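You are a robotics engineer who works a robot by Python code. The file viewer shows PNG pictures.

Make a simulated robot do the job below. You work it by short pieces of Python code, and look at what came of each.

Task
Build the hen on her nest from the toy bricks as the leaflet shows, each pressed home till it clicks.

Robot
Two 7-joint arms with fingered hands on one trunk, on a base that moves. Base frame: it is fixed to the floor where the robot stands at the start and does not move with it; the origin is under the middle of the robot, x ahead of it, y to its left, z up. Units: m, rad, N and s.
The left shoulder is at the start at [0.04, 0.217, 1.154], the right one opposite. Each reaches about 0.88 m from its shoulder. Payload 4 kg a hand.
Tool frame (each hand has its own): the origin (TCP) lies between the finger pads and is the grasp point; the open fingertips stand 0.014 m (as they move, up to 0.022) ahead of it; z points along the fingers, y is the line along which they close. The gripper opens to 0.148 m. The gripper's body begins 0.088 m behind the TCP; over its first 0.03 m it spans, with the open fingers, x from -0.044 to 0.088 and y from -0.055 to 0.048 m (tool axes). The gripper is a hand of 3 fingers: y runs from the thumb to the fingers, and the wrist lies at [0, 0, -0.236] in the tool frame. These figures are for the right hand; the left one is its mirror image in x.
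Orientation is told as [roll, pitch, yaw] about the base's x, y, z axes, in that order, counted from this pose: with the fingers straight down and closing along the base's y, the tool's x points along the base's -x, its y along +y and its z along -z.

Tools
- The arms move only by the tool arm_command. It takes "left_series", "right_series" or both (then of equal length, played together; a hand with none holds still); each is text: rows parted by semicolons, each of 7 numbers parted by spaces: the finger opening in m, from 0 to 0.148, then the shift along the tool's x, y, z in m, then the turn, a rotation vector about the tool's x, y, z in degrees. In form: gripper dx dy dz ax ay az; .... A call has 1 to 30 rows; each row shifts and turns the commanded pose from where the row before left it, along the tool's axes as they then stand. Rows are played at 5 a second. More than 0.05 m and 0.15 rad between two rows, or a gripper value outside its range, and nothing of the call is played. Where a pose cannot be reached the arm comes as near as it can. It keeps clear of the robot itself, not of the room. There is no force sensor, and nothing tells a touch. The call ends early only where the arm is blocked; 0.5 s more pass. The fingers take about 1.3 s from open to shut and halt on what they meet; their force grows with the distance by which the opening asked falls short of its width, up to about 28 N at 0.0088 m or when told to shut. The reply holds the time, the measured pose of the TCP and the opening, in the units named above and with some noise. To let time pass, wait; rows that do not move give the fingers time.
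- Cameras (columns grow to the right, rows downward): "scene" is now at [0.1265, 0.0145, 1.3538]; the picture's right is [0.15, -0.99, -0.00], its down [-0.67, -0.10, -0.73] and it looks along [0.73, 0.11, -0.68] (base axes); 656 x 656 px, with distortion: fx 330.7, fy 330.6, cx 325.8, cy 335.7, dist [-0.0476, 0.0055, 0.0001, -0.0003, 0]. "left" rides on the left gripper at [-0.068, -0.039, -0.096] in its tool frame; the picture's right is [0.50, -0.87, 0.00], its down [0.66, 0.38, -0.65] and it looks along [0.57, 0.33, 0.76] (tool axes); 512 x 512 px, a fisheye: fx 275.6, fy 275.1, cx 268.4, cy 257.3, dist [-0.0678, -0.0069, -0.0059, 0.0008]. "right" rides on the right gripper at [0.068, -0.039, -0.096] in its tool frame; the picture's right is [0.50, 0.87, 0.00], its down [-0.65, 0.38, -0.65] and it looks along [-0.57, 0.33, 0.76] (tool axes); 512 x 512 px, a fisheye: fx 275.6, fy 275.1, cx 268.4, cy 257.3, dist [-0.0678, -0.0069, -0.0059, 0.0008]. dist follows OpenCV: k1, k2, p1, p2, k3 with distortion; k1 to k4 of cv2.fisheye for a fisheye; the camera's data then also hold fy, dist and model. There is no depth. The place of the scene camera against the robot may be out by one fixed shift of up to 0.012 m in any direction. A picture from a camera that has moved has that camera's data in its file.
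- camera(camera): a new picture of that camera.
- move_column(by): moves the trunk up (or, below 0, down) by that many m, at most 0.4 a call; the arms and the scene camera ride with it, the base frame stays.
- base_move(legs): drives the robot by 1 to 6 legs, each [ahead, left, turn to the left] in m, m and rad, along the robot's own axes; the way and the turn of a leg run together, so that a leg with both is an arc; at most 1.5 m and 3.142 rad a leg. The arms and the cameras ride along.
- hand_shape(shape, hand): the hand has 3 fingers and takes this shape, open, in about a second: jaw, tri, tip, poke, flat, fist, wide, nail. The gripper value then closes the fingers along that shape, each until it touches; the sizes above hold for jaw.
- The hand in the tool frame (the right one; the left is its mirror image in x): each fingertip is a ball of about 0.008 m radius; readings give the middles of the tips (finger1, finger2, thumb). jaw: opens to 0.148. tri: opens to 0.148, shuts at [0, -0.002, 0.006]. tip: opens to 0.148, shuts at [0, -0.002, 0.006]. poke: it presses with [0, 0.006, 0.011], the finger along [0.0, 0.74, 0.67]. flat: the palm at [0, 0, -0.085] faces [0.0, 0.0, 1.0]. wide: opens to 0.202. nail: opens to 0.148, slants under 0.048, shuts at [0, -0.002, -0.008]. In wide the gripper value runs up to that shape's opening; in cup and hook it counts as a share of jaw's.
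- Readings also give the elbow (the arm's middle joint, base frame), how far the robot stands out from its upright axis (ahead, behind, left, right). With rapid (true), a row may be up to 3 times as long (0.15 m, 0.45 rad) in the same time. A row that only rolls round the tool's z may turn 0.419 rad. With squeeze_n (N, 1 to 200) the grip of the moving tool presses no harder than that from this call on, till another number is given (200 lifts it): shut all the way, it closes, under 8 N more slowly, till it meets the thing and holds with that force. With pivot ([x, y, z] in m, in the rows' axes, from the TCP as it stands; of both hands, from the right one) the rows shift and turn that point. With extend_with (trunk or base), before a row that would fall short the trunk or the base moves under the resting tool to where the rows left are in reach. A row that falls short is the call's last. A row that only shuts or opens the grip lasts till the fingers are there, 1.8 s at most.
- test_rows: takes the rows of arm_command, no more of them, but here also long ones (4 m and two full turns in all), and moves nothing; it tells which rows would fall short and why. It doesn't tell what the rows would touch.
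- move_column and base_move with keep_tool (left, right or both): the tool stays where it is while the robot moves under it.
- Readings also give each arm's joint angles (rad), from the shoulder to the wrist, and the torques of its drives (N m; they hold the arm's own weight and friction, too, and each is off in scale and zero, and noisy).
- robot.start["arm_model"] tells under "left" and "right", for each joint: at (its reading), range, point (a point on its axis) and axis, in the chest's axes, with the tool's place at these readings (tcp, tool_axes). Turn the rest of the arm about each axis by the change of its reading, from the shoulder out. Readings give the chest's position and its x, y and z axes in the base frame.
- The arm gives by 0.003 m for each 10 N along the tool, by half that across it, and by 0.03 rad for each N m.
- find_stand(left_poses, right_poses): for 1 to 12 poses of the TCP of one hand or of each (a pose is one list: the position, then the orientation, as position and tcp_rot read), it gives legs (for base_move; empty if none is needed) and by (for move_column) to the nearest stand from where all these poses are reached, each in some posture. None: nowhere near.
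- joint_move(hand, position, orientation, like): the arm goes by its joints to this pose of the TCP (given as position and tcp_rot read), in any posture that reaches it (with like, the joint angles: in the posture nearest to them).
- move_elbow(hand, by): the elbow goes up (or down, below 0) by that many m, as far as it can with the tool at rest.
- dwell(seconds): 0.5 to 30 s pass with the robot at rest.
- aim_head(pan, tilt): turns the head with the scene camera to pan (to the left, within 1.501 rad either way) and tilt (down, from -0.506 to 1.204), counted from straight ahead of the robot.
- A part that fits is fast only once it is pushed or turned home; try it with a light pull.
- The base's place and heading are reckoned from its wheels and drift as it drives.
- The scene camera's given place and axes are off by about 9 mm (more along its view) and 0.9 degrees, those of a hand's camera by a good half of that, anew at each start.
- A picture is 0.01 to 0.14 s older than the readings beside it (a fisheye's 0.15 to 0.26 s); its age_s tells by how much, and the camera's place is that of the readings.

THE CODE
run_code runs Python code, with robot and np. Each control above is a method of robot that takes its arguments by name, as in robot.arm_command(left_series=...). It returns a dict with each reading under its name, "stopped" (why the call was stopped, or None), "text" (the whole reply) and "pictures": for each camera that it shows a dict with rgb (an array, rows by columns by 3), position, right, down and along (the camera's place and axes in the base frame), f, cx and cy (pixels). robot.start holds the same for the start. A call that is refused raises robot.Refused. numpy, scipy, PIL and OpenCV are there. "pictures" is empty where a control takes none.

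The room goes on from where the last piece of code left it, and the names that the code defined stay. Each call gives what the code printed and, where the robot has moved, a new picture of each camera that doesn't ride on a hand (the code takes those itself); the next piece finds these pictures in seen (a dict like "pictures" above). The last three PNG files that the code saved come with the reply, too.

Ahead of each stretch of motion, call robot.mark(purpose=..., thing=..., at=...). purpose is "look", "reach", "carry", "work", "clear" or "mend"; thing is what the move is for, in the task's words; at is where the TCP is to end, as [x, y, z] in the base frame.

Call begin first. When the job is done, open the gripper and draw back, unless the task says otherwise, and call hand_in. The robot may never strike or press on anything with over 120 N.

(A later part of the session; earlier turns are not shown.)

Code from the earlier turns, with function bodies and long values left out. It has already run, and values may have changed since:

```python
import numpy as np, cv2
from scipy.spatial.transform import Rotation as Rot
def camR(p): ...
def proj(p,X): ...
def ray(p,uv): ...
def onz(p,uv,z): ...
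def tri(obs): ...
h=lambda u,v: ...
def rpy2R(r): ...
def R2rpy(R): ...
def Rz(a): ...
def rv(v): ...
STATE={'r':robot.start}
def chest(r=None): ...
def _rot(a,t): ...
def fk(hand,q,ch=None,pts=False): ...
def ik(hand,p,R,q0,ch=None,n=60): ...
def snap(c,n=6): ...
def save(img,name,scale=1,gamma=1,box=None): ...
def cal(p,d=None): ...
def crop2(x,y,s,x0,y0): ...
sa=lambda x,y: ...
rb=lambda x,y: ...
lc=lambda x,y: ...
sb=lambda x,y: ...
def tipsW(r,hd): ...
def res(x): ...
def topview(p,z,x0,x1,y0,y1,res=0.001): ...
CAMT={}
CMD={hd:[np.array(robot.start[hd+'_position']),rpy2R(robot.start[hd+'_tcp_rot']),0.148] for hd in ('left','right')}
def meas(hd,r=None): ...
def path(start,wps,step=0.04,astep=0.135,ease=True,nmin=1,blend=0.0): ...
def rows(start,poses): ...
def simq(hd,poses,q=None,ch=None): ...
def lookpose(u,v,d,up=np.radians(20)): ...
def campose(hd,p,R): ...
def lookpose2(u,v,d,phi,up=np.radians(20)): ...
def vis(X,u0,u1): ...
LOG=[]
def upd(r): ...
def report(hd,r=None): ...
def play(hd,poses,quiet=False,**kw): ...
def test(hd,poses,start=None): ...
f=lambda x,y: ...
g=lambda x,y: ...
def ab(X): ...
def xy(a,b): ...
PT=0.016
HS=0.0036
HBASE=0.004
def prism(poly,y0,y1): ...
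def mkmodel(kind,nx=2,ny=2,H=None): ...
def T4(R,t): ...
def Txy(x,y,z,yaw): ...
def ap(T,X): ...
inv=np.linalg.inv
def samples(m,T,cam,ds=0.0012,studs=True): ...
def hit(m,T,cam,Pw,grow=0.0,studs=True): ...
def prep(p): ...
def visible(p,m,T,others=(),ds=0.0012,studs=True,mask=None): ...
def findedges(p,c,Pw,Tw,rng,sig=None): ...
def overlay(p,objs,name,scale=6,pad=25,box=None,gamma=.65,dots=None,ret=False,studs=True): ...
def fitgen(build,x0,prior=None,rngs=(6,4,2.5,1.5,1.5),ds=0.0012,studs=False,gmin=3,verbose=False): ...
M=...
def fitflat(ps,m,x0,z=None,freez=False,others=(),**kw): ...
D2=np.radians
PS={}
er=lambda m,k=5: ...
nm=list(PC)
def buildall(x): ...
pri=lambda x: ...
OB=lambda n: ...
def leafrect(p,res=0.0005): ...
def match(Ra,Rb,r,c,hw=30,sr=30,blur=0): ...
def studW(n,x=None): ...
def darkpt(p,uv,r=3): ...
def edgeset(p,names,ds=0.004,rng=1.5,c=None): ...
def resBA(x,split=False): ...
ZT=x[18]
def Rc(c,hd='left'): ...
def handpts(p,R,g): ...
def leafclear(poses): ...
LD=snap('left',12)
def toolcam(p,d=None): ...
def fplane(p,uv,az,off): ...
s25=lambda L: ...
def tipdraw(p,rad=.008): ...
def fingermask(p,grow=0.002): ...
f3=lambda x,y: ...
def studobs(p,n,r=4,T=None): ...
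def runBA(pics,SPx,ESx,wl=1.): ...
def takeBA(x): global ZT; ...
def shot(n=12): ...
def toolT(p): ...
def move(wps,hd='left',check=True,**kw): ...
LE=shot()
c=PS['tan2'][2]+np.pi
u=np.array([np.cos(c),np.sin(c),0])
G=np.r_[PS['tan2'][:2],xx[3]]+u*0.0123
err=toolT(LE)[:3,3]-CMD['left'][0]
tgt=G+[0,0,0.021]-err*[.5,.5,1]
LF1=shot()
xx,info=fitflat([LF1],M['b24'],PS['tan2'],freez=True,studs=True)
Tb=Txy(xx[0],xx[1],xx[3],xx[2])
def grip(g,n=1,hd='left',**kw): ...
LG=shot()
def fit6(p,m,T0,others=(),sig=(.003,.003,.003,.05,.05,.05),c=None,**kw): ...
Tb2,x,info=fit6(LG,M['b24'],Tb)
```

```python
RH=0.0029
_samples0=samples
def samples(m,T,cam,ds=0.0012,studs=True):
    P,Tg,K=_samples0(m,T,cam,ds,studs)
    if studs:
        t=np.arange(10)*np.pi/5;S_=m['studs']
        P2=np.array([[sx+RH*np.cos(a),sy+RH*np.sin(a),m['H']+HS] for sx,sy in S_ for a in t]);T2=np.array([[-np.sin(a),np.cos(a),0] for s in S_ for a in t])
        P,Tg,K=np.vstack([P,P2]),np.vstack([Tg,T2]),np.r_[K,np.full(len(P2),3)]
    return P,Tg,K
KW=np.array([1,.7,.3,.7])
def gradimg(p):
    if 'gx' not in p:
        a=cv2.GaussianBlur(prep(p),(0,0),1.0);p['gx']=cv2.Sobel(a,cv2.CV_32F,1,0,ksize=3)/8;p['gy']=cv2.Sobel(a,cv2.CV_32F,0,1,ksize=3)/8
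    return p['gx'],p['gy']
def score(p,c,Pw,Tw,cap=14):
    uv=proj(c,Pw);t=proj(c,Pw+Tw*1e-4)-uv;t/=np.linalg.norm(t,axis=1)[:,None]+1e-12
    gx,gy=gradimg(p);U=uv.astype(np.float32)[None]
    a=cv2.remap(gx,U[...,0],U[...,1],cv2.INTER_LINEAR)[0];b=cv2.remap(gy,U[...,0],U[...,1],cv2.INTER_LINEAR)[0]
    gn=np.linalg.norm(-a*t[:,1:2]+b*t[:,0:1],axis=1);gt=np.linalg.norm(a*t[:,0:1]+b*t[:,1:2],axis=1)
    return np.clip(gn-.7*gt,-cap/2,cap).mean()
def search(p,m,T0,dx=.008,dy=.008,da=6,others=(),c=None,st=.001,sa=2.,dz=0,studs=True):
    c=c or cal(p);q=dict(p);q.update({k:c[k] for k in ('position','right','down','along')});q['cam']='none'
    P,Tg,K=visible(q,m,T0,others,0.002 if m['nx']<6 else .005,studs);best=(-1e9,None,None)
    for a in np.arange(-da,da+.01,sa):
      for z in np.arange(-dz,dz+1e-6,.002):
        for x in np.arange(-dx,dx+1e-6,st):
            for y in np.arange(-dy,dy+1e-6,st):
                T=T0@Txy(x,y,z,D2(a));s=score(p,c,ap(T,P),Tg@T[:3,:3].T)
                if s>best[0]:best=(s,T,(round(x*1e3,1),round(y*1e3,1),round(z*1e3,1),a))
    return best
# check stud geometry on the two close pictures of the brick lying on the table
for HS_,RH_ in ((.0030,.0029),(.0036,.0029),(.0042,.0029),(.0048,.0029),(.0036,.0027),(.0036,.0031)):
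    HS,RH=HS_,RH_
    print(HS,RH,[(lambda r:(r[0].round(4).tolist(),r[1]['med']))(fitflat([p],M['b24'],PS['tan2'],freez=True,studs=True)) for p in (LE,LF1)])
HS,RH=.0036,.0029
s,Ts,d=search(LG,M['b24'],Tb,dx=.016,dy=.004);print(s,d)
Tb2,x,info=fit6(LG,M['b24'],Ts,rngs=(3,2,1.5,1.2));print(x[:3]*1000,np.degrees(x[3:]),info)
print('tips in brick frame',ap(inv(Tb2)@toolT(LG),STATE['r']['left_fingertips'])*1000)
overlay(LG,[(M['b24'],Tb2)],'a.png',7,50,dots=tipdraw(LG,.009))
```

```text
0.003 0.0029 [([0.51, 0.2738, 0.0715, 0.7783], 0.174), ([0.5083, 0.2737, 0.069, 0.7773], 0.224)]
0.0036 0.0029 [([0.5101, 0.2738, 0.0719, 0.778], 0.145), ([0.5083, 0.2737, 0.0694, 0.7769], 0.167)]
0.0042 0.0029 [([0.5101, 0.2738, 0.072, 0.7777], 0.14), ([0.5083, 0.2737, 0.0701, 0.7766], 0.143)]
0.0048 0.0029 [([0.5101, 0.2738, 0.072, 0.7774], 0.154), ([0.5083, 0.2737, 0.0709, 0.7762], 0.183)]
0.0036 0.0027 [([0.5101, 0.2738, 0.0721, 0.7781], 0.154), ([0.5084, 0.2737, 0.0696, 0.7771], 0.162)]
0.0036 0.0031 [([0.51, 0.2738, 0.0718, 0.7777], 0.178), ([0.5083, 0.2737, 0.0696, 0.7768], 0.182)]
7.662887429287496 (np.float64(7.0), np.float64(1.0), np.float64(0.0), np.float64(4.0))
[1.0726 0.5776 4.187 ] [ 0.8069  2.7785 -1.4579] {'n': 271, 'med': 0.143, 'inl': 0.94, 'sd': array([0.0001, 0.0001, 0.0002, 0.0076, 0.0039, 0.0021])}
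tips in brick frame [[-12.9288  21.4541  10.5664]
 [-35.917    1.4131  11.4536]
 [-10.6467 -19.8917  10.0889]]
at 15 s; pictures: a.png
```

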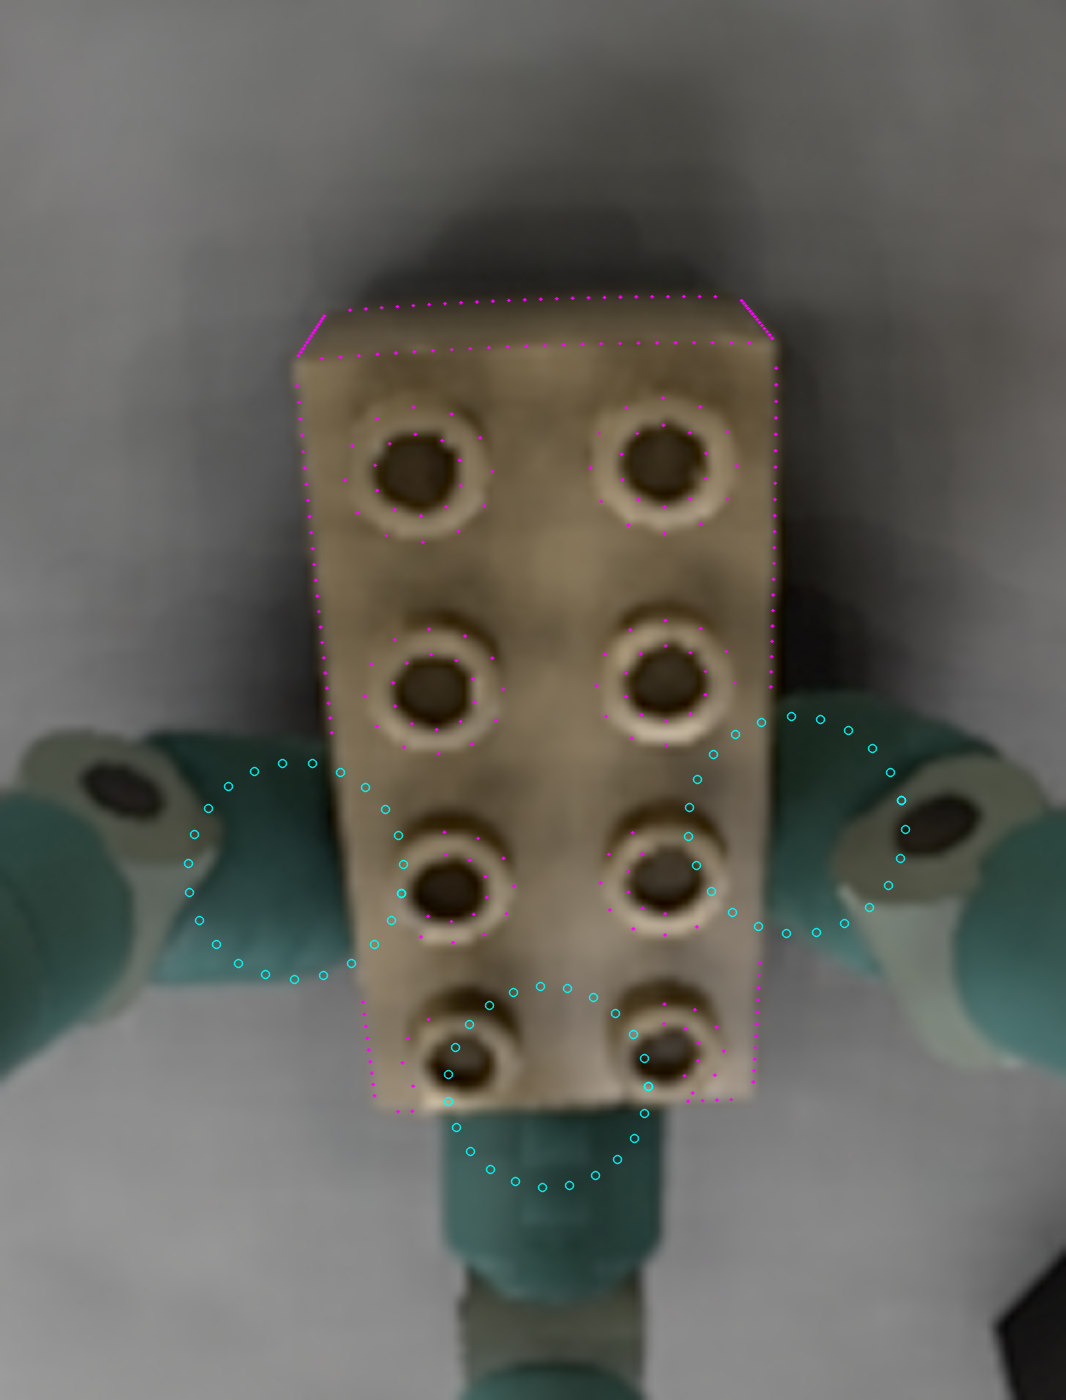

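```python
HS=.0041;RH=.0028
TH=inv(toolT(LG))@Tb2   # brick in the tool frame
def show(T): return (T[:3,3]*1000).round(2),np.degrees(Rot.from_matrix(T[:3,:3]).as_euler('xyz')).round(2)
p,R,g=CMD['left']
robot.mark(purpose='carry',thing='tan 2x4 brick',at=[0.606,-0.144,0.805])
pp=path(CMD['left'],[(p+[0,0,.04],R,g),(np.array([0.44,0.22,0.90]),Rz(D2(25))@R,g)],blend=1,step=.03)
print(test('left',pp),leafclear(pp).min())
play('left',pp,squeeze_n=12);print(STATE['r']['left_fingertips'],STATE['r']['left_joint angles'])
LH=shot()
Tb3,x,info=fit6(LH,M['b24'],toolT(LH)@TH,rngs=(5,3,2,1.5,1.2));print(x[:3]*1000,np.degrees(x[3:]),info)
print('tips in brick frame',ap(inv(Tb3)@toolT(LH),STATE['r']['left_fingertips'])*1000)
overlay(LH,[(M['b24'],Tb3)],'a.png',7,50,dots=tipdraw(LH,.009))
```

```text
every row is in reach 0.060003632609470295
left t 17.5 p [0.4389 0.2206 0.9006] rpy [ 0.11 -0.11 59.24] err mm [-1.1  0.6  0.6] deg [0.16 0.04 0.15] w 0.0367 stopped None
[[-0.0197, 0.0126, 0.0049], [0.0146, 0.009, 0.0033], [0.0005, -0.0251, 0.0049]] [1.306, 0.813, -1.262, 2.04, -2.454, 2.182, -0.117]
[-0.3022 -0.0799 -4.4498] [ 2.0062  7.1739 -3.0298] {'n': 156, 'med': 0.204, 'inl': 0.81, 'sd': array([0.0002, 0.0002, 0.0004, 0.0186, 0.0085, 0.0035])}
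tips in brick frame [[-10.8507  20.5978  12.386 ]
 [-38.4959   0.0486  10.0444]
 [ -9.2657 -22.093   14.4634]]
at 18 s; pictures: scene, a.png
```

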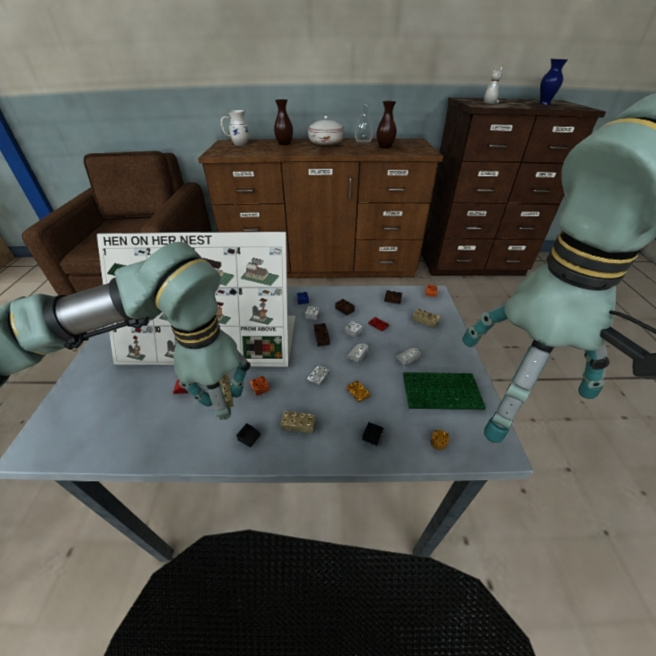

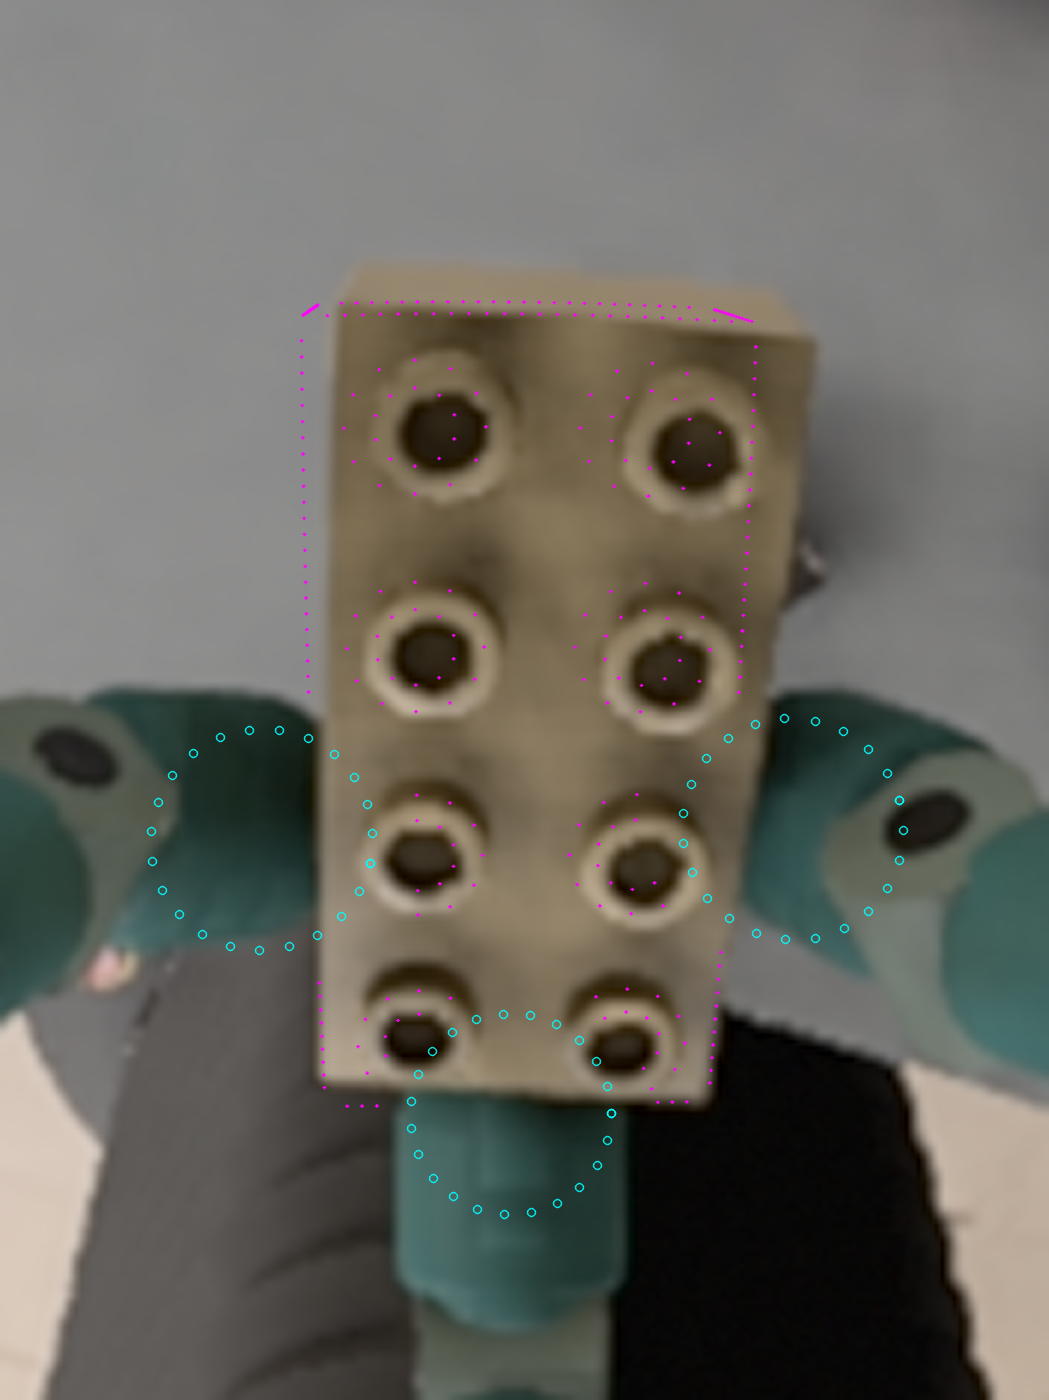

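```python
def inhand(p,m,TH,dx=.004,dy=.004,da=8,dz=.002,others=(),pr=True):
    Tt=toolT(p);s,Ts,d=search(p,m,Tt@TH,dx,dy,da,dz=dz)
    T,x,info=fit6(p,m,Ts,others,rngs=(3,2,1.5,1.2,1.2))
    TH=inv(Tt)@T
    if pr:
        print('score %.1f'%s,[float(k) for k in d],'n',info['n'],'med',info['med'],'inl',info['inl'],'sd deg',np.degrees(info['sd'][3:]).round(2))
        print(' tips in piece',(ap(inv(TH),p['state']['left_fingertips'])*1000).round(1).tolist(),'world',show(T))
    return TH
TH=inhand(LH,M['b24'],TH)
overlay(LH,[(M['b24'],toolT(LH)@TH)],'a.png',5,40)
def basepose(r=None): return np.array((r or STATE['r'])['robot x, y, heading'])
def legs_to(pts):
    "straight legs with the turn spread over them; pts=(x,y,heading) in the base frame"
    cur=basepose();L=[]
    for t in pts:
        dth=t[2]-cur[2];d=Rz(-cur[2])[:2,:2]@(np.array(t[:2])-cur[:2])
        if abs(dth)>1e-6:
            A_=np.array([[np.sin(dth),-(1-np.cos(dth))],[1-np.cos(dth),np.sin(dth)]])/dth;d=np.linalg.solve(A_,d)
        L.append([float(d[0]),float(d[1]),float(dth)]);cur=np.array(t,float)
    return L
def arc(cur,leg,n=10):
    o=[]
    for s in np.linspace(0,1,n+1):
        dth=leg[2]*s;A_=np.eye(2) if abs(dth)<1e-6 else np.array([[np.sin(dth),-(1-np.cos(dth))],[1-np.cos(dth),np.sin(dth)]])/dth
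        o.append(np.r_[cur[:2]+Rz(cur[2])[:2,:2]@A_@(np.array(leg[:2])*s),cur[2]+dth])
    return o
def Tbase(b): return Txy(b[0],b[1],0,b[2])
F_=np.r_[xy(-.285,.16),D2(8.26-35)];lg=legs_to([F_]);print(F_,lg)
b0=basepose()
for b in arc(b0,lg[0],6):
    Td=Tbase(b)@inv(Tbase(b0));p=ap(Td,CMD['left'][0]);box=ap(Tbase(b),[[.21,.16,0],[.21,-.16,0]])
    print(b.round(3),p.round(3),leafclear([(p,Td[:3,:3]@CMD['left'][1],.03)]).round(3),ab(box).round(3).ravel())
```

```text
score 10.4 [2.0, -2.0, 0.0, -6.0] n 276 med 0.158 inl 0.93 sd deg [0.44 0.24 0.11]
 tips in piece [[-13.6, 21.6, 11.8], [-40.3, -0.3, 11.6], [-9.7, -21.0, 11.1]] world (array([459.04, 229.37, 884.16]), array([-1.16,  2.8 , 25.8 ]))
[ 0.141  -0.2166 -0.4667] [[0.1926146564398214, -0.1781359569187855, -0.46370104198328377]]
[-0.004 -0.    -0.003] [0.44 0.22 0.9 ] [0.166] [-0.166  0.522 -0.213  0.206]
[ 0.027 -0.031 -0.08 ] [0.487 0.154 0.9  ] [0.131] [-0.131  0.469 -0.202  0.157]
[ 0.056 -0.065 -0.158] [0.528 0.085 0.9  ] [0.108] [-0.1    0.413 -0.195  0.107]
[ 0.081 -0.1   -0.235] [0.564 0.013 0.9  ] [0.134] [-0.073  0.355 -0.191  0.057]
[ 0.104 -0.137 -0.312] [ 0.594 -0.062  0.9  ] [0.184] [-0.051  0.295 -0.192  0.008]
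[ 0.124 -0.176 -0.389] [ 0.618 -0.139  0.9  ] [0.25] [-0.034  0.233 -0.196 -0.042]
[ 0.141 -0.217 -0.467] [ 0.636 -0.218  0.9  ] [0.325] [-0.021  0.171 -0.205 -0.092]
at 18 s; pictures: a.png
```

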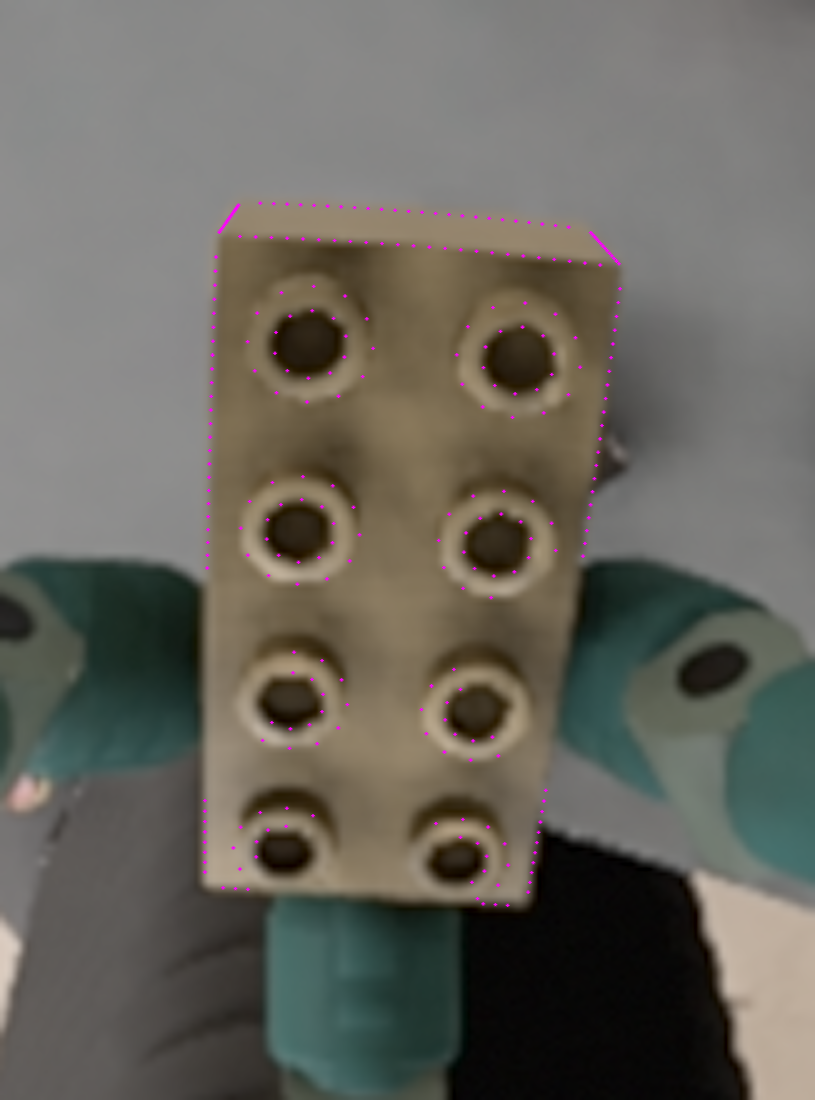

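```python
def drive(pts):
    b0=basepose();r=upd(robot.base_move(legs=legs_to(pts)));b1=basepose();Td=Tbase(b1)@inv(Tbase(b0))
    for hd in CMD: CMD[hd]=[ap(Td,CMD[hd][0]),Td[:3,:3]@CMD[hd][1],CMD[hd][2]]
    print('base',b1,'ab',ab(b1[:2]),r['stopped']);report('left');return r
r=drive([F_]);print(r['text'])
LI=shot();S4=snap('scene',10)
TH=inhand(LI,M['b24'],TH)
overlay(LI,[(M['b24'],toolT(LI)@TH)]+[OB(n) for n in ('base','yr','blk','ws2','yelp')],'a.png',2.5,box=[0,0,512,512],studs=False)
overlay(S4,[OB(n) for n in nm if n!='tan2'],'b.png',4,studs=False)
```

```text
base [ 0.1484 -0.2135 -0.477 ] ab [[-0.2772  0.162 ]] None
left t 20.2 p [ 0.6407 -0.2205  0.9002] rpy [ 0.06  0.   31.8 ] err mm [-3.04 -0.71  0.2 ] deg [ 0.05  0.03 -0.14] w 0.0367 stopped None
time: 20.2
left_position: [0.6407, -0.2205, 0.9002]
left_tcp_rot: [0.001, 0.0, 0.555]
left_gripper_width: 0.0367
left_shape: jaw
left_fingertips: [[-0.0197, 0.0126, 0.0049], [0.0146, 0.009, 0.0033], [0.0005, -0.0251, 0.0049]]
left_joint angles: [1.306, 0.813, -1.262, 2.04, -2.454, 2.182, -0.117]
left_joint torques: [16.75, 2.42, 7.63, -0.09, -0.07, -0.2, -0.07]
left_elbow: [0.6305, 0.0574, 1.0909]
right_position: [0.4242, -0.5714, 1.0536]
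right_tcp_rot: [-0.002, 0.002, -0.477]
right_gripper_width: 0.1477
right_shape: jaw
right_fingertips: [[0.0707, 0.0409, 0.0064], [-0.0709, 0.041, 0.006], [-0.0001, -0.0821, 0.0055]]
right_joint angles: [1.731, 0.754, -1.3, 2.061, -2.149, 2.339, 2.065]
right_joint torques: [17.31, -0.95, 5.4, -2.58, -0.15, 0.13, 0.07]
right_elbow: [0.23, -0.7586, 1.2083]
trunk travel left (down, up): [-0.325, 0.181]
robot x, y, heading: [0.1484, -0.2135, -0.477]
stands out: [0.536, 0.276, 0.535, 0.516]
chest position: [0.1538, -0.2155, 1.1526]
chest axes: [[0.8884, -0.459, -0.004], [0.459, 0.8884, -0.0005], [0.0038, -0.0014, 1.0]]
head pan, tilt: [0.147, 0.742]
score 11.0 [0.0, 0.0, 0.0, 0.0] n 280 med 0.131 inl 0.91 sd deg [0.4  0.22 0.12]
 tips in piece [[-14.0, 21.6, 11.4], [-40.7, -0.2, 11.5], [-10.2, -21.0, 10.6]] world (array([ 663.12, -220.35,  885.08]), array([-1.25,  2.26, -1.46]))
at 20 s; pictures: scene, a.png, b.png
```

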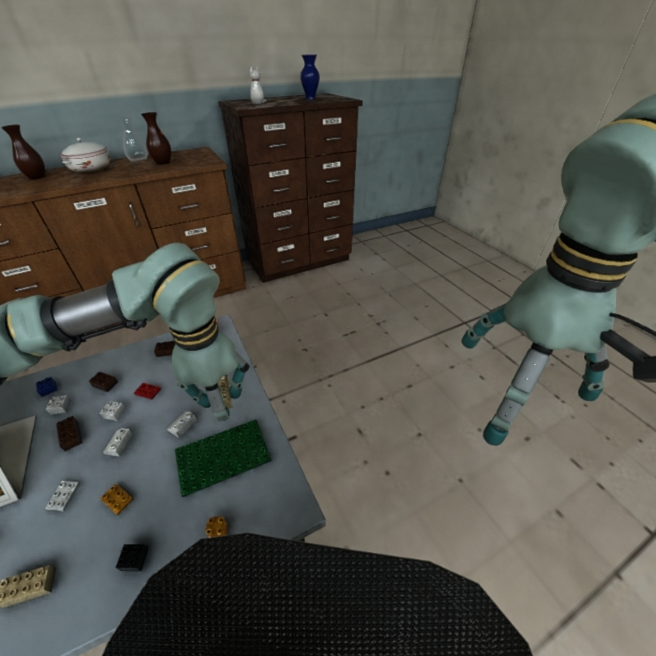

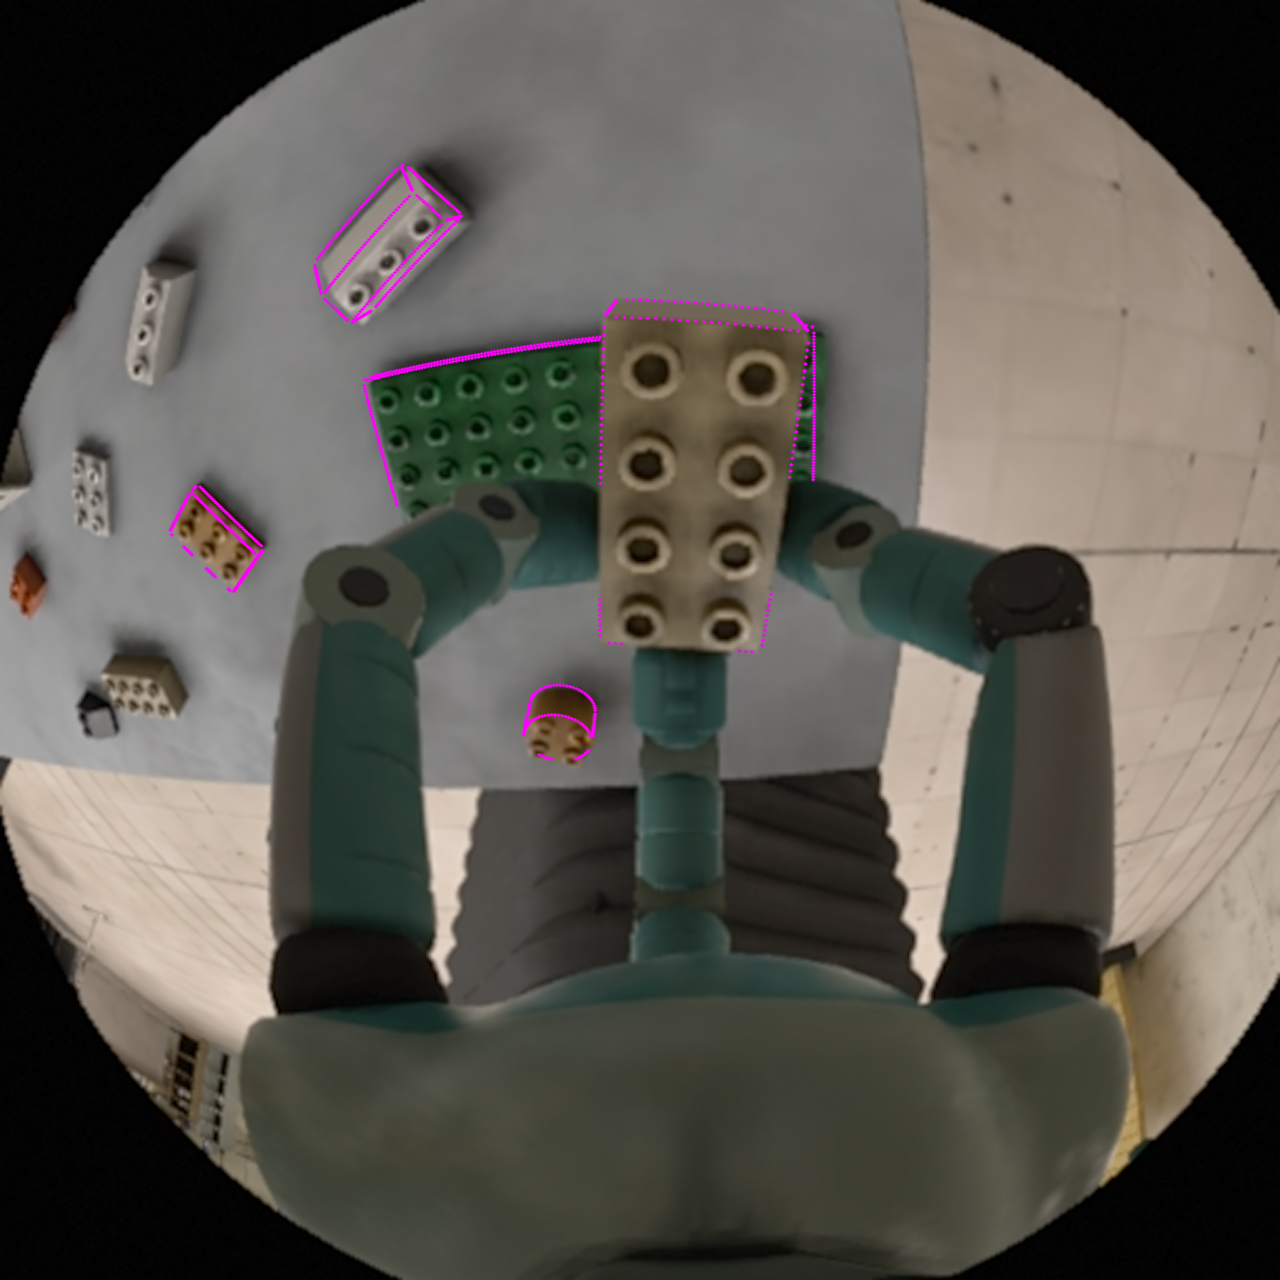

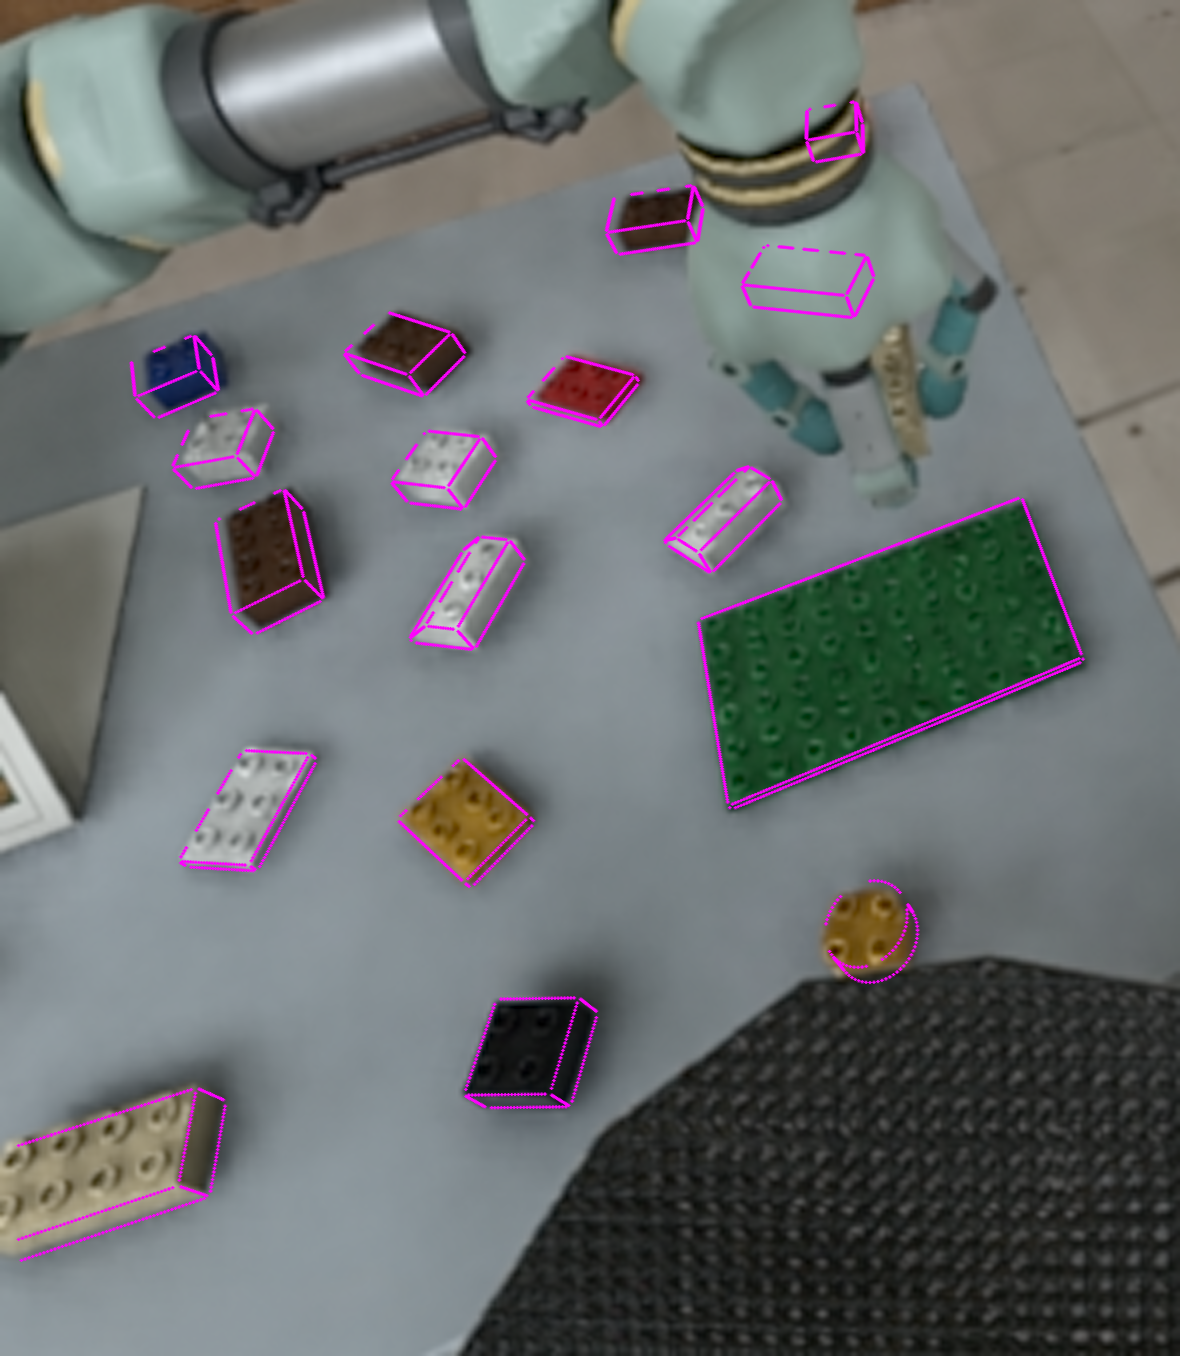

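```python
BUILT=[]   # (name, model, pose in the plate-top frame)
def structure(TP_):  # TP_: plate-top frame
    return [(M['base'],TP_@Txy(0,0,-M['base']['H'],0))]+[(m,TP_@T) for n,m,T in BUILT]
def fitstruct(p,TP0,others=(),srch=.004,sig=(.01,.01,.002,.002,.002,.03),pr=True,use=None):
    c=cal(p)
    if srch:
        q=structure(TP0);Ps=[];Ts=[]
        for i,(m,T) in enumerate(q):
            P,Tg,K=visible(p,m,T,[o for j,o in enumerate(q) if j!=i]+list(others),.004);Ps.append(ap(T,P));Ts.append(Tg@T[:3,:3].T)
        Ps=ap(inv(TP0),np.vstack(Ps));Ts=np.vstack(Ts)@TP0[:3,:3];best=(-9,None)
        for a in (-1,0,1):
          for x in np.arange(-srch,srch+1e-6,.001):
            for y in np.arange(-srch,srch+1e-6,.001):
                T=TP0@Txy(x,y,0,D2(a));s=score(p,c,ap(T,Ps),Ts@T[:3,:3].T)
                if s>best[0]:best=(s,T)
        TP0=best[1]
    TT=lambda x:TP0@T4(rv(x[3:]),x[:3])
    x,info=fitgen(lambda x:[(p,c,[(m,T,1) for m,T in structure(TT(x))]+[(a,b,0) for a,b in others])],np.zeros(6),lambda x:x/np.array(sig)*2,studs=True,rngs=(2.5,1.8,1.2,1.2),ds=.0016)
    if pr:print('plate',show(TT(x)),'n',info['n'],'med',info['med'],'inl',info['inl'])
    return TT(x)
def level(T): return Txy(*T[:3,3],np.arctan2(T[1,0],T[0,0]))
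def slot(ci,cj,z,yaw): return Txy((ci-4.5)*PT,(cj-2.5)*PT,z,D2(yaw))
TPL=Txy(PS['base'][0],PS['base'][1],ZT+HBASE-.001,PS['base'][2])
TPL=level(fitstruct(LI,TPL,[(M['b24'],toolT(LI)@TH)]))
def cmdT(hd='left'): return T4(CMD[hd][1],CMD[hd][0])
def aim(p,Ttool,g=None):
    "command pose that takes the tool from where picture p had it to Ttool"
    T=cmdT();Tp=toolT(p);R=Ttool[:3,:3]@Tp[:3,:3].T@T[:3,:3]
    return (T[:3,3]+Ttool[:3,3]-Tp[:3,3],R,CMD['left'][2] if g is None else g)
def up(T,dz): return Txy(0,0,dz,0)@T
SL=slot(1.5,2.5,0,90)
w=aim(LI,up(TPL@SL,.024)@inv(TH));print(w[0],np.degrees(R2rpy(w[1])))
move([(w[0]+[0.003,-0.008,.025],w[1],w[2]),w],step=.03,blend=1)
LJ=shot()
def both(p,m,TH,SL,TPL,srch=.003,dx=.001,da=2,dz=0,name='a.png'):
    TH=inhand(p,m,TH,dx,dx,da,dz);Tw=toolT(p)@TH
    TP_=fitstruct(p,level(TPL),[(m,Tw)],srch)
    rel=inv(TP_@SL)@Tw;print('piece in its slot: mm, deg',show(rel))
    if name:overlay(p,[(m,Tw)]+structure(TP_),name,5,12)
    return TH,TP_,rel
TH,TPL,rel=both(LJ,M['b24'],TH,SL,TPL)
```

```text
plate (array([ 611.29, -191.36,  785.8 ]), array([  0.01,  -0.  , -84.11])) n 434 med 0.119 inl 0.91
[ 0.5864 -0.1464  0.8238] [-0.2036 -2.5743 39.2639]
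left t 21.8 p [ 0.5812 -0.1471  0.8247] rpy [-0.29 -2.58 39.08] err mm [-5.24 -0.69  0.89] deg [-0.06 -0.06 -0.19] w 0.0367 stopped None
score 11.6 [0.0, 0.0, 0.0, 0.0] n 278 med 0.147 inl 0.93 sd deg [0.37 0.22 0.11]
 tips in piece [[-14.1, 21.5, 11.3], [-40.9, -0.2, 11.7], [-10.4, -21.1, 10.7]] world (array([ 606.05, -145.06,  807.9 ]), array([ 0.16, -0.18,  5.92]))
plate (array([ 612.05, -193.05,  783.89]), array([  0.01,  -0.03, -84.14])) n 841 med 0.085 inl 0.97
piece in its slot: mm, deg (array([-1.06,  0.33, 24.04]), array([ 0.19, -0.17,  0.06]))
at 22 s; pictures: scene, a.png
```

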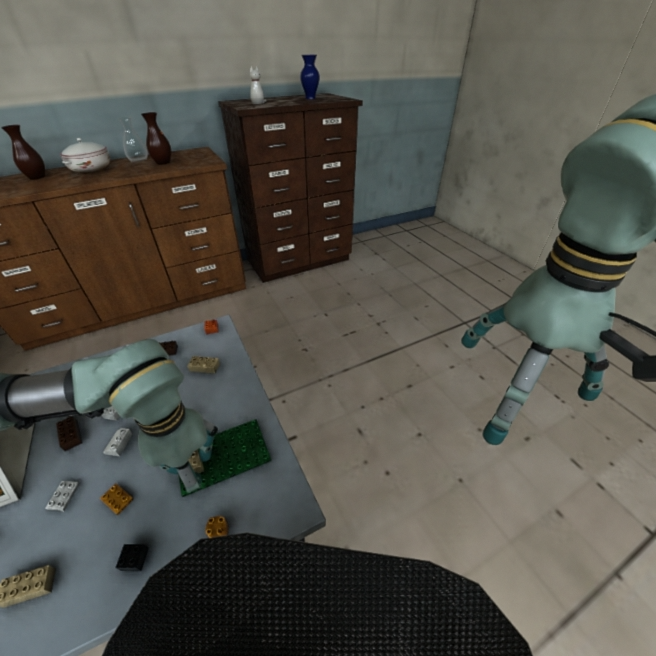

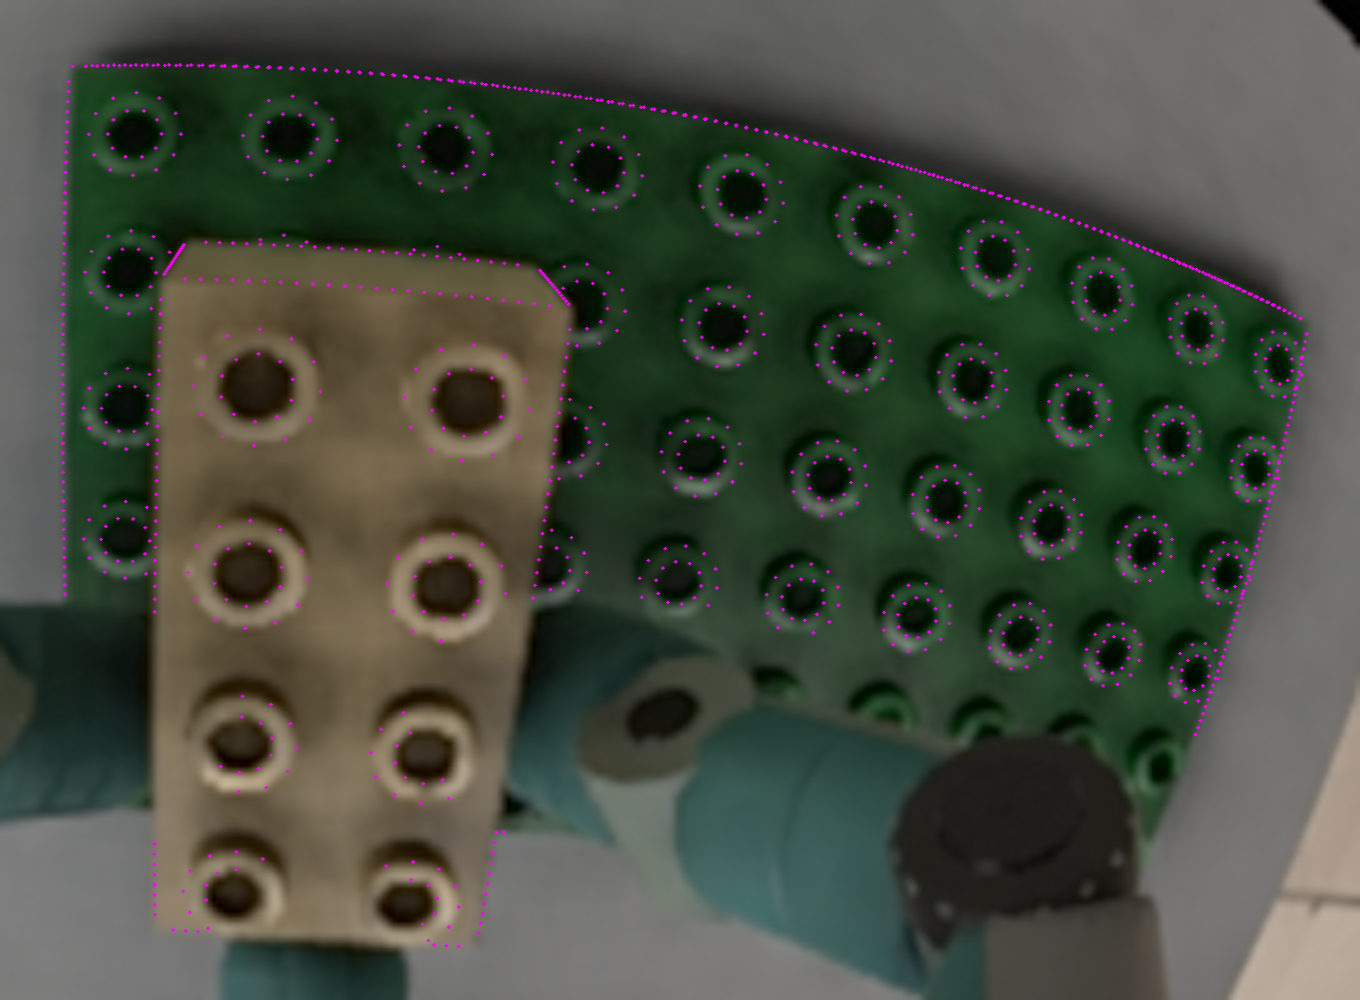

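```python
TPL=level(TPL)
move([aim(LJ,up(TPL@SL,.0075)@inv(TH))],step=.009)
LK=shot();TH,TPL,rel=both(LK,M['b24'],TH,SL,TPL);print(STATE['r']['left_joint torques'])
```

```text
left t 22.7 p [ 0.5839 -0.1464  0.8068] rpy [-0.17 -2.58 39.08] err mm [-3.68  0.17 -0.57] deg [ 0.2  -0.15 -0.13] w 0.0367 stopped None
score 12.6 [0.0, 0.0, 0.0, 0.0] n 280 med 0.143 inl 0.96 sd deg [0.37 0.21 0.1 ]
 tips in piece [[-14.1, 21.5, 11.4], [-40.8, -0.3, 11.7], [-10.3, -21.1, 10.8]] world (array([ 605.93, -143.68,  791.09]), array([ 0.41, -0.17,  5.86]))
plate (array([ 610.26, -193.08,  783.09]), array([  0.01,  -0.02, -84.15])) n 765 med 0.105 inl 0.95
piece in its slot: mm, deg (array([0.73, 1.59, 8.01]), array([ 0.43, -0.16,  0.01]))
[12.25, 6.04, 6.23, 1.35, -0.18, -0.16, -0.07]
at 23 s; pictures: scene, a.png
```

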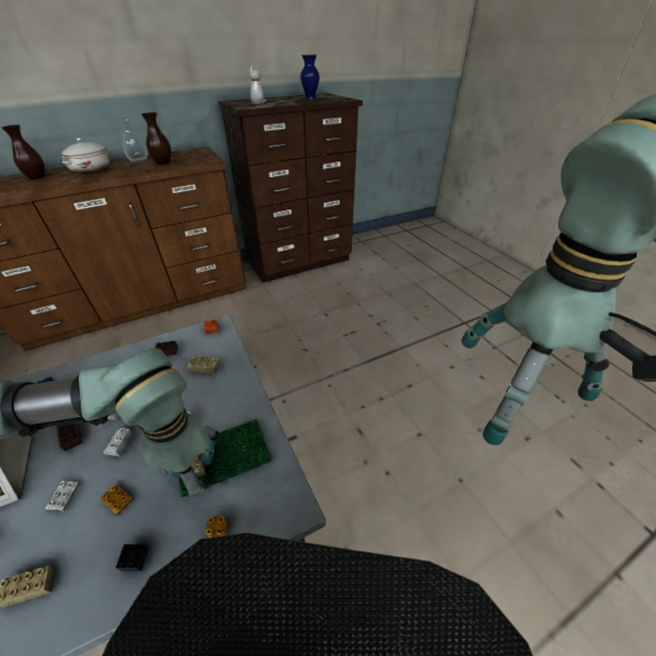

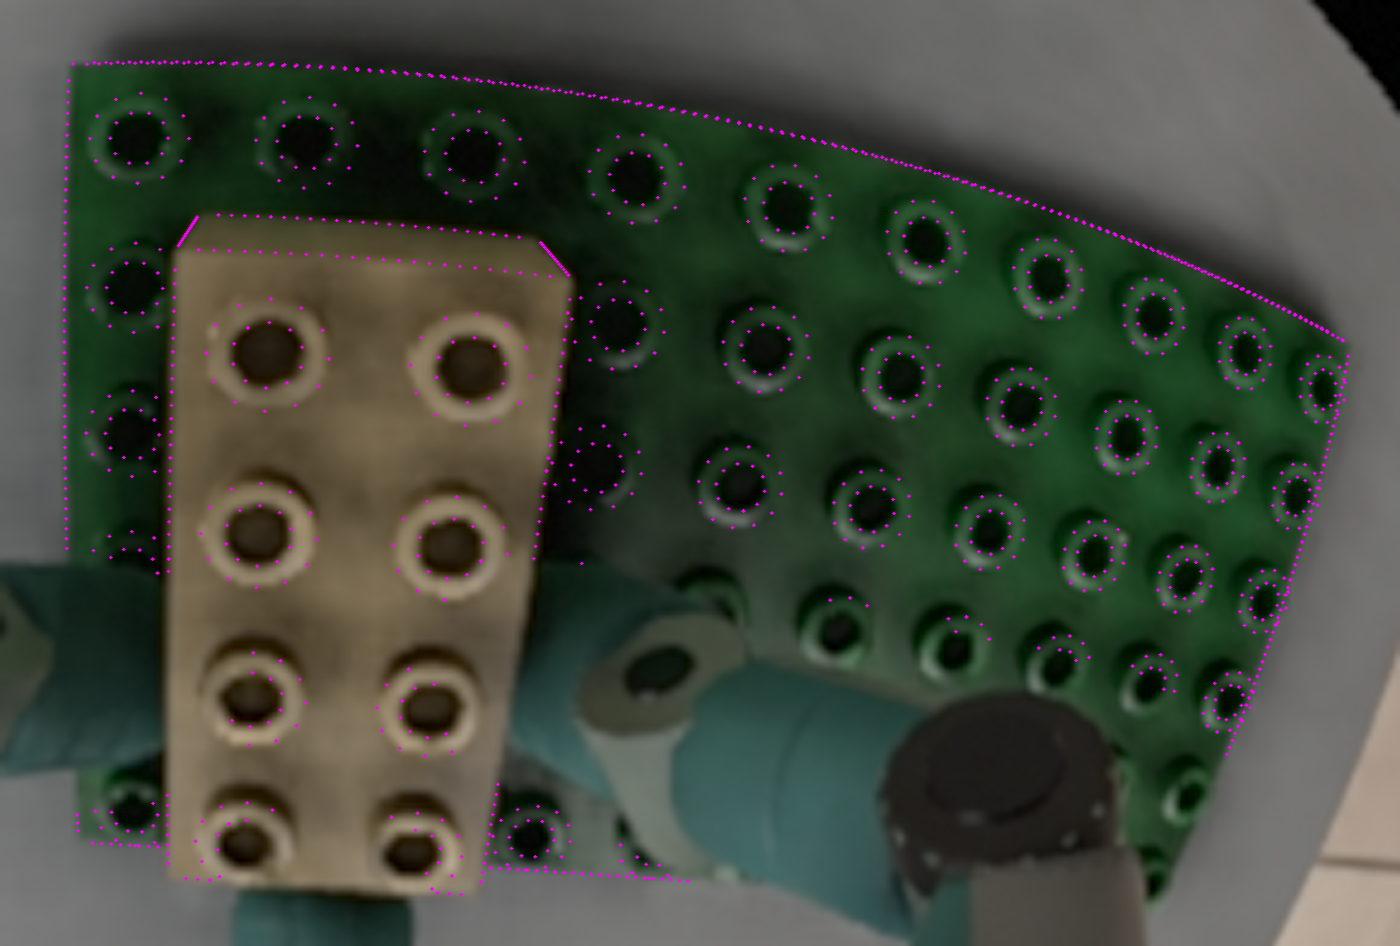

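```python
def nudge(p,TH,TP_,SL,z,gain=1.,rot=True,**kw):
    Tt=up(level(TP_)@SL,z)@inv(TH)
    if not rot:
        Tp=toolT(p);Tw=Tp@TH;Tt=Tp.copy();Tt[:3,3]+=up(level(TP_)@SL,z)[:3,3]-Tw[:3,3]
    w=aim(p,Tt);d=w[0]-CMD['left'][0];d[:2]*=gain
    print('nudge mm',(d*1000).round(2),'deg',np.degrees(Rot.from_matrix(w[1]@CMD['left'][1].T).as_rotvec()).round(2))
    kw.setdefault('step',.005)
    return move([(CMD['left'][0]+d,w[1],w[2])],**kw)
nudge(LK,TH,TPL,SL,.005,rot=False)
LL=shot();TH,TPL,rel=both(LL,M['b24'],TH,SL,TPL,name=None);print(STATE['r']['left_joint torques'])
```

```text
nudge mm [-0.56 -1.66 -3.  ] deg [ 0. -0. -0.]
left t 23.3 p [ 0.5824 -0.1481  0.8053] rpy [-0.17 -2.58 39.08] err mm [-4.62  0.13  0.93] deg [ 0.2  -0.15 -0.13] w 0.0367 stopped None
score 12.4 [0.0, 0.0, 0.0, 0.0] n 282 med 0.137 inl 0.96 sd deg [0.39 0.22 0.11]
 tips in piece [[-14.1, 21.5, 11.3], [-40.8, -0.3, 11.5], [-10.3, -21.1, 10.7]] world (array([ 606.6 , -146.11,  789.33]), array([0.12, 0.07, 5.81]))
plate (array([ 611.51, -195.15,  784.63]), array([  0.01,  -0.03, -84.21])) n 776 med 0.109 inl 0.94
piece in its slot: mm, deg (array([0.06, 1.29, 4.73]), array([0.15, 0.09, 0.02]))
[11.87, 5.35, 6.48, 1.01, -0.21, -0.03, -0.02]
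at 23 s; pictures: scene
```

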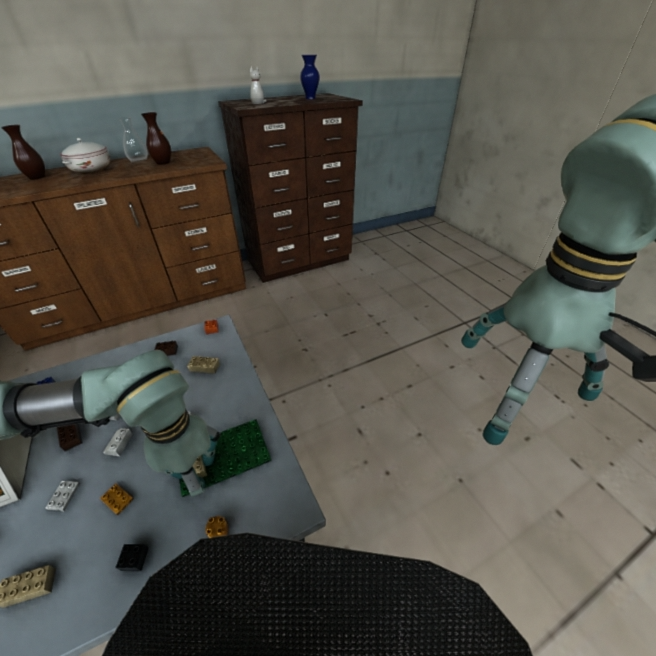

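```python
nudge(LL,TH,TPL,SL,.0047,rot=False)
LM=shot();TH,TPL,rel=both(LM,M['b24'],TH,SL,TPL,name=None);print(STATE['r']['left_joint torques'],STATE['r']['left_joint angles'],STATE['r']['chest position'],STATE['r']['chest axes'])
for r in LOG[-5:]: print(r['left_position'],fk('left',r['left_joint angles'],chest(r))[0],r['left_joint angles'],r['chest position'],r['chest axes'][2])
```

```text
nudge mm [ 0.07 -1.29  0.  ] deg [-0. -0.  0.]
left t 24.0 p [ 0.5821 -0.149   0.8046] rpy [-0.17 -2.58 39.08] err mm [-4.99  0.52  0.23] deg [ 0.2  -0.15 -0.13] w 0.0367 stopped None
score 12.3 [0.0, 0.0, 0.0, 0.0] n 280 med 0.124 inl 0.97 sd deg [0.35 0.22 0.1 ]
 tips in piece [[-14.0, 21.2, 10.9], [-40.8, -0.6, 11.5], [-10.3, -21.4, 10.6]] world (array([ 607.14, -146.01,  789.78]), array([ 0.66, -0.28,  5.8 ]))
plate (array([ 612.07, -193.89,  786.24]), array([  0.01,  -0.04, -84.13])) n 762 med 0.111 inl 0.95
piece in its slot: mm, deg (array([-0.01,  0.13,  3.58]), array([ 0.69, -0.26, -0.07]))
[13.2, 4.27, 6.21, 1.11, -0.19, -0.05, -0.13] [1.007, 0.981, -1.295, 2.293, -2.642, 2.025, 0.171] [0.1534, -0.2155, 1.1526] [[0.8884, -0.459, -0.0038], [0.459, 0.8884, -0.0003], [0.0036, -0.0015, 1.0]]
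[0.6407, -0.2205, 0.9002] [ 0.6373 -0.2183  0.9025] [1.306, 0.813, -1.262, 2.04, -2.454, 2.182, -0.117] [0.1538, -0.2155, 1.1526] [0.0038, -0.0014, 1.0]
[0.5812, -0.1471, 0.8247] [ 0.5794 -0.1459  0.8256] [1.047, 0.991, -1.279, 2.325, -2.613, 2.066, 0.166] [0.1536, -0.2156, 1.1526] [0.0037, -0.0015, 1.0]
[0.5839, -0.1464, 0.8068] [ 0.5807 -0.1443  0.8085] [1.009, 0.99, -1.292, 2.3, -2.635, 2.026, 0.168] [0.1536, -0.2156, 1.1526] [0.0037, -0.0015, 1.0]
[0.5824, -0.1481, 0.8053] [ 0.5803 -0.1458  0.8062] [1.005, 0.984, -1.295, 2.297, -2.642, 2.025, 0.171] [0.1536, -0.2156, 1.1526] [0.0037, -0.0016, 1.0]
[0.5821, -0.149, 0.8046] [ 0.5812 -0.147   0.8064] [1.007, 0.981, -1.295, 2.293, -2.642, 2.025, 0.171] [0.1534, -0.2155, 1.1526] [0.0036, -0.0015, 1.0]
at 24 s; pictures: scene
```

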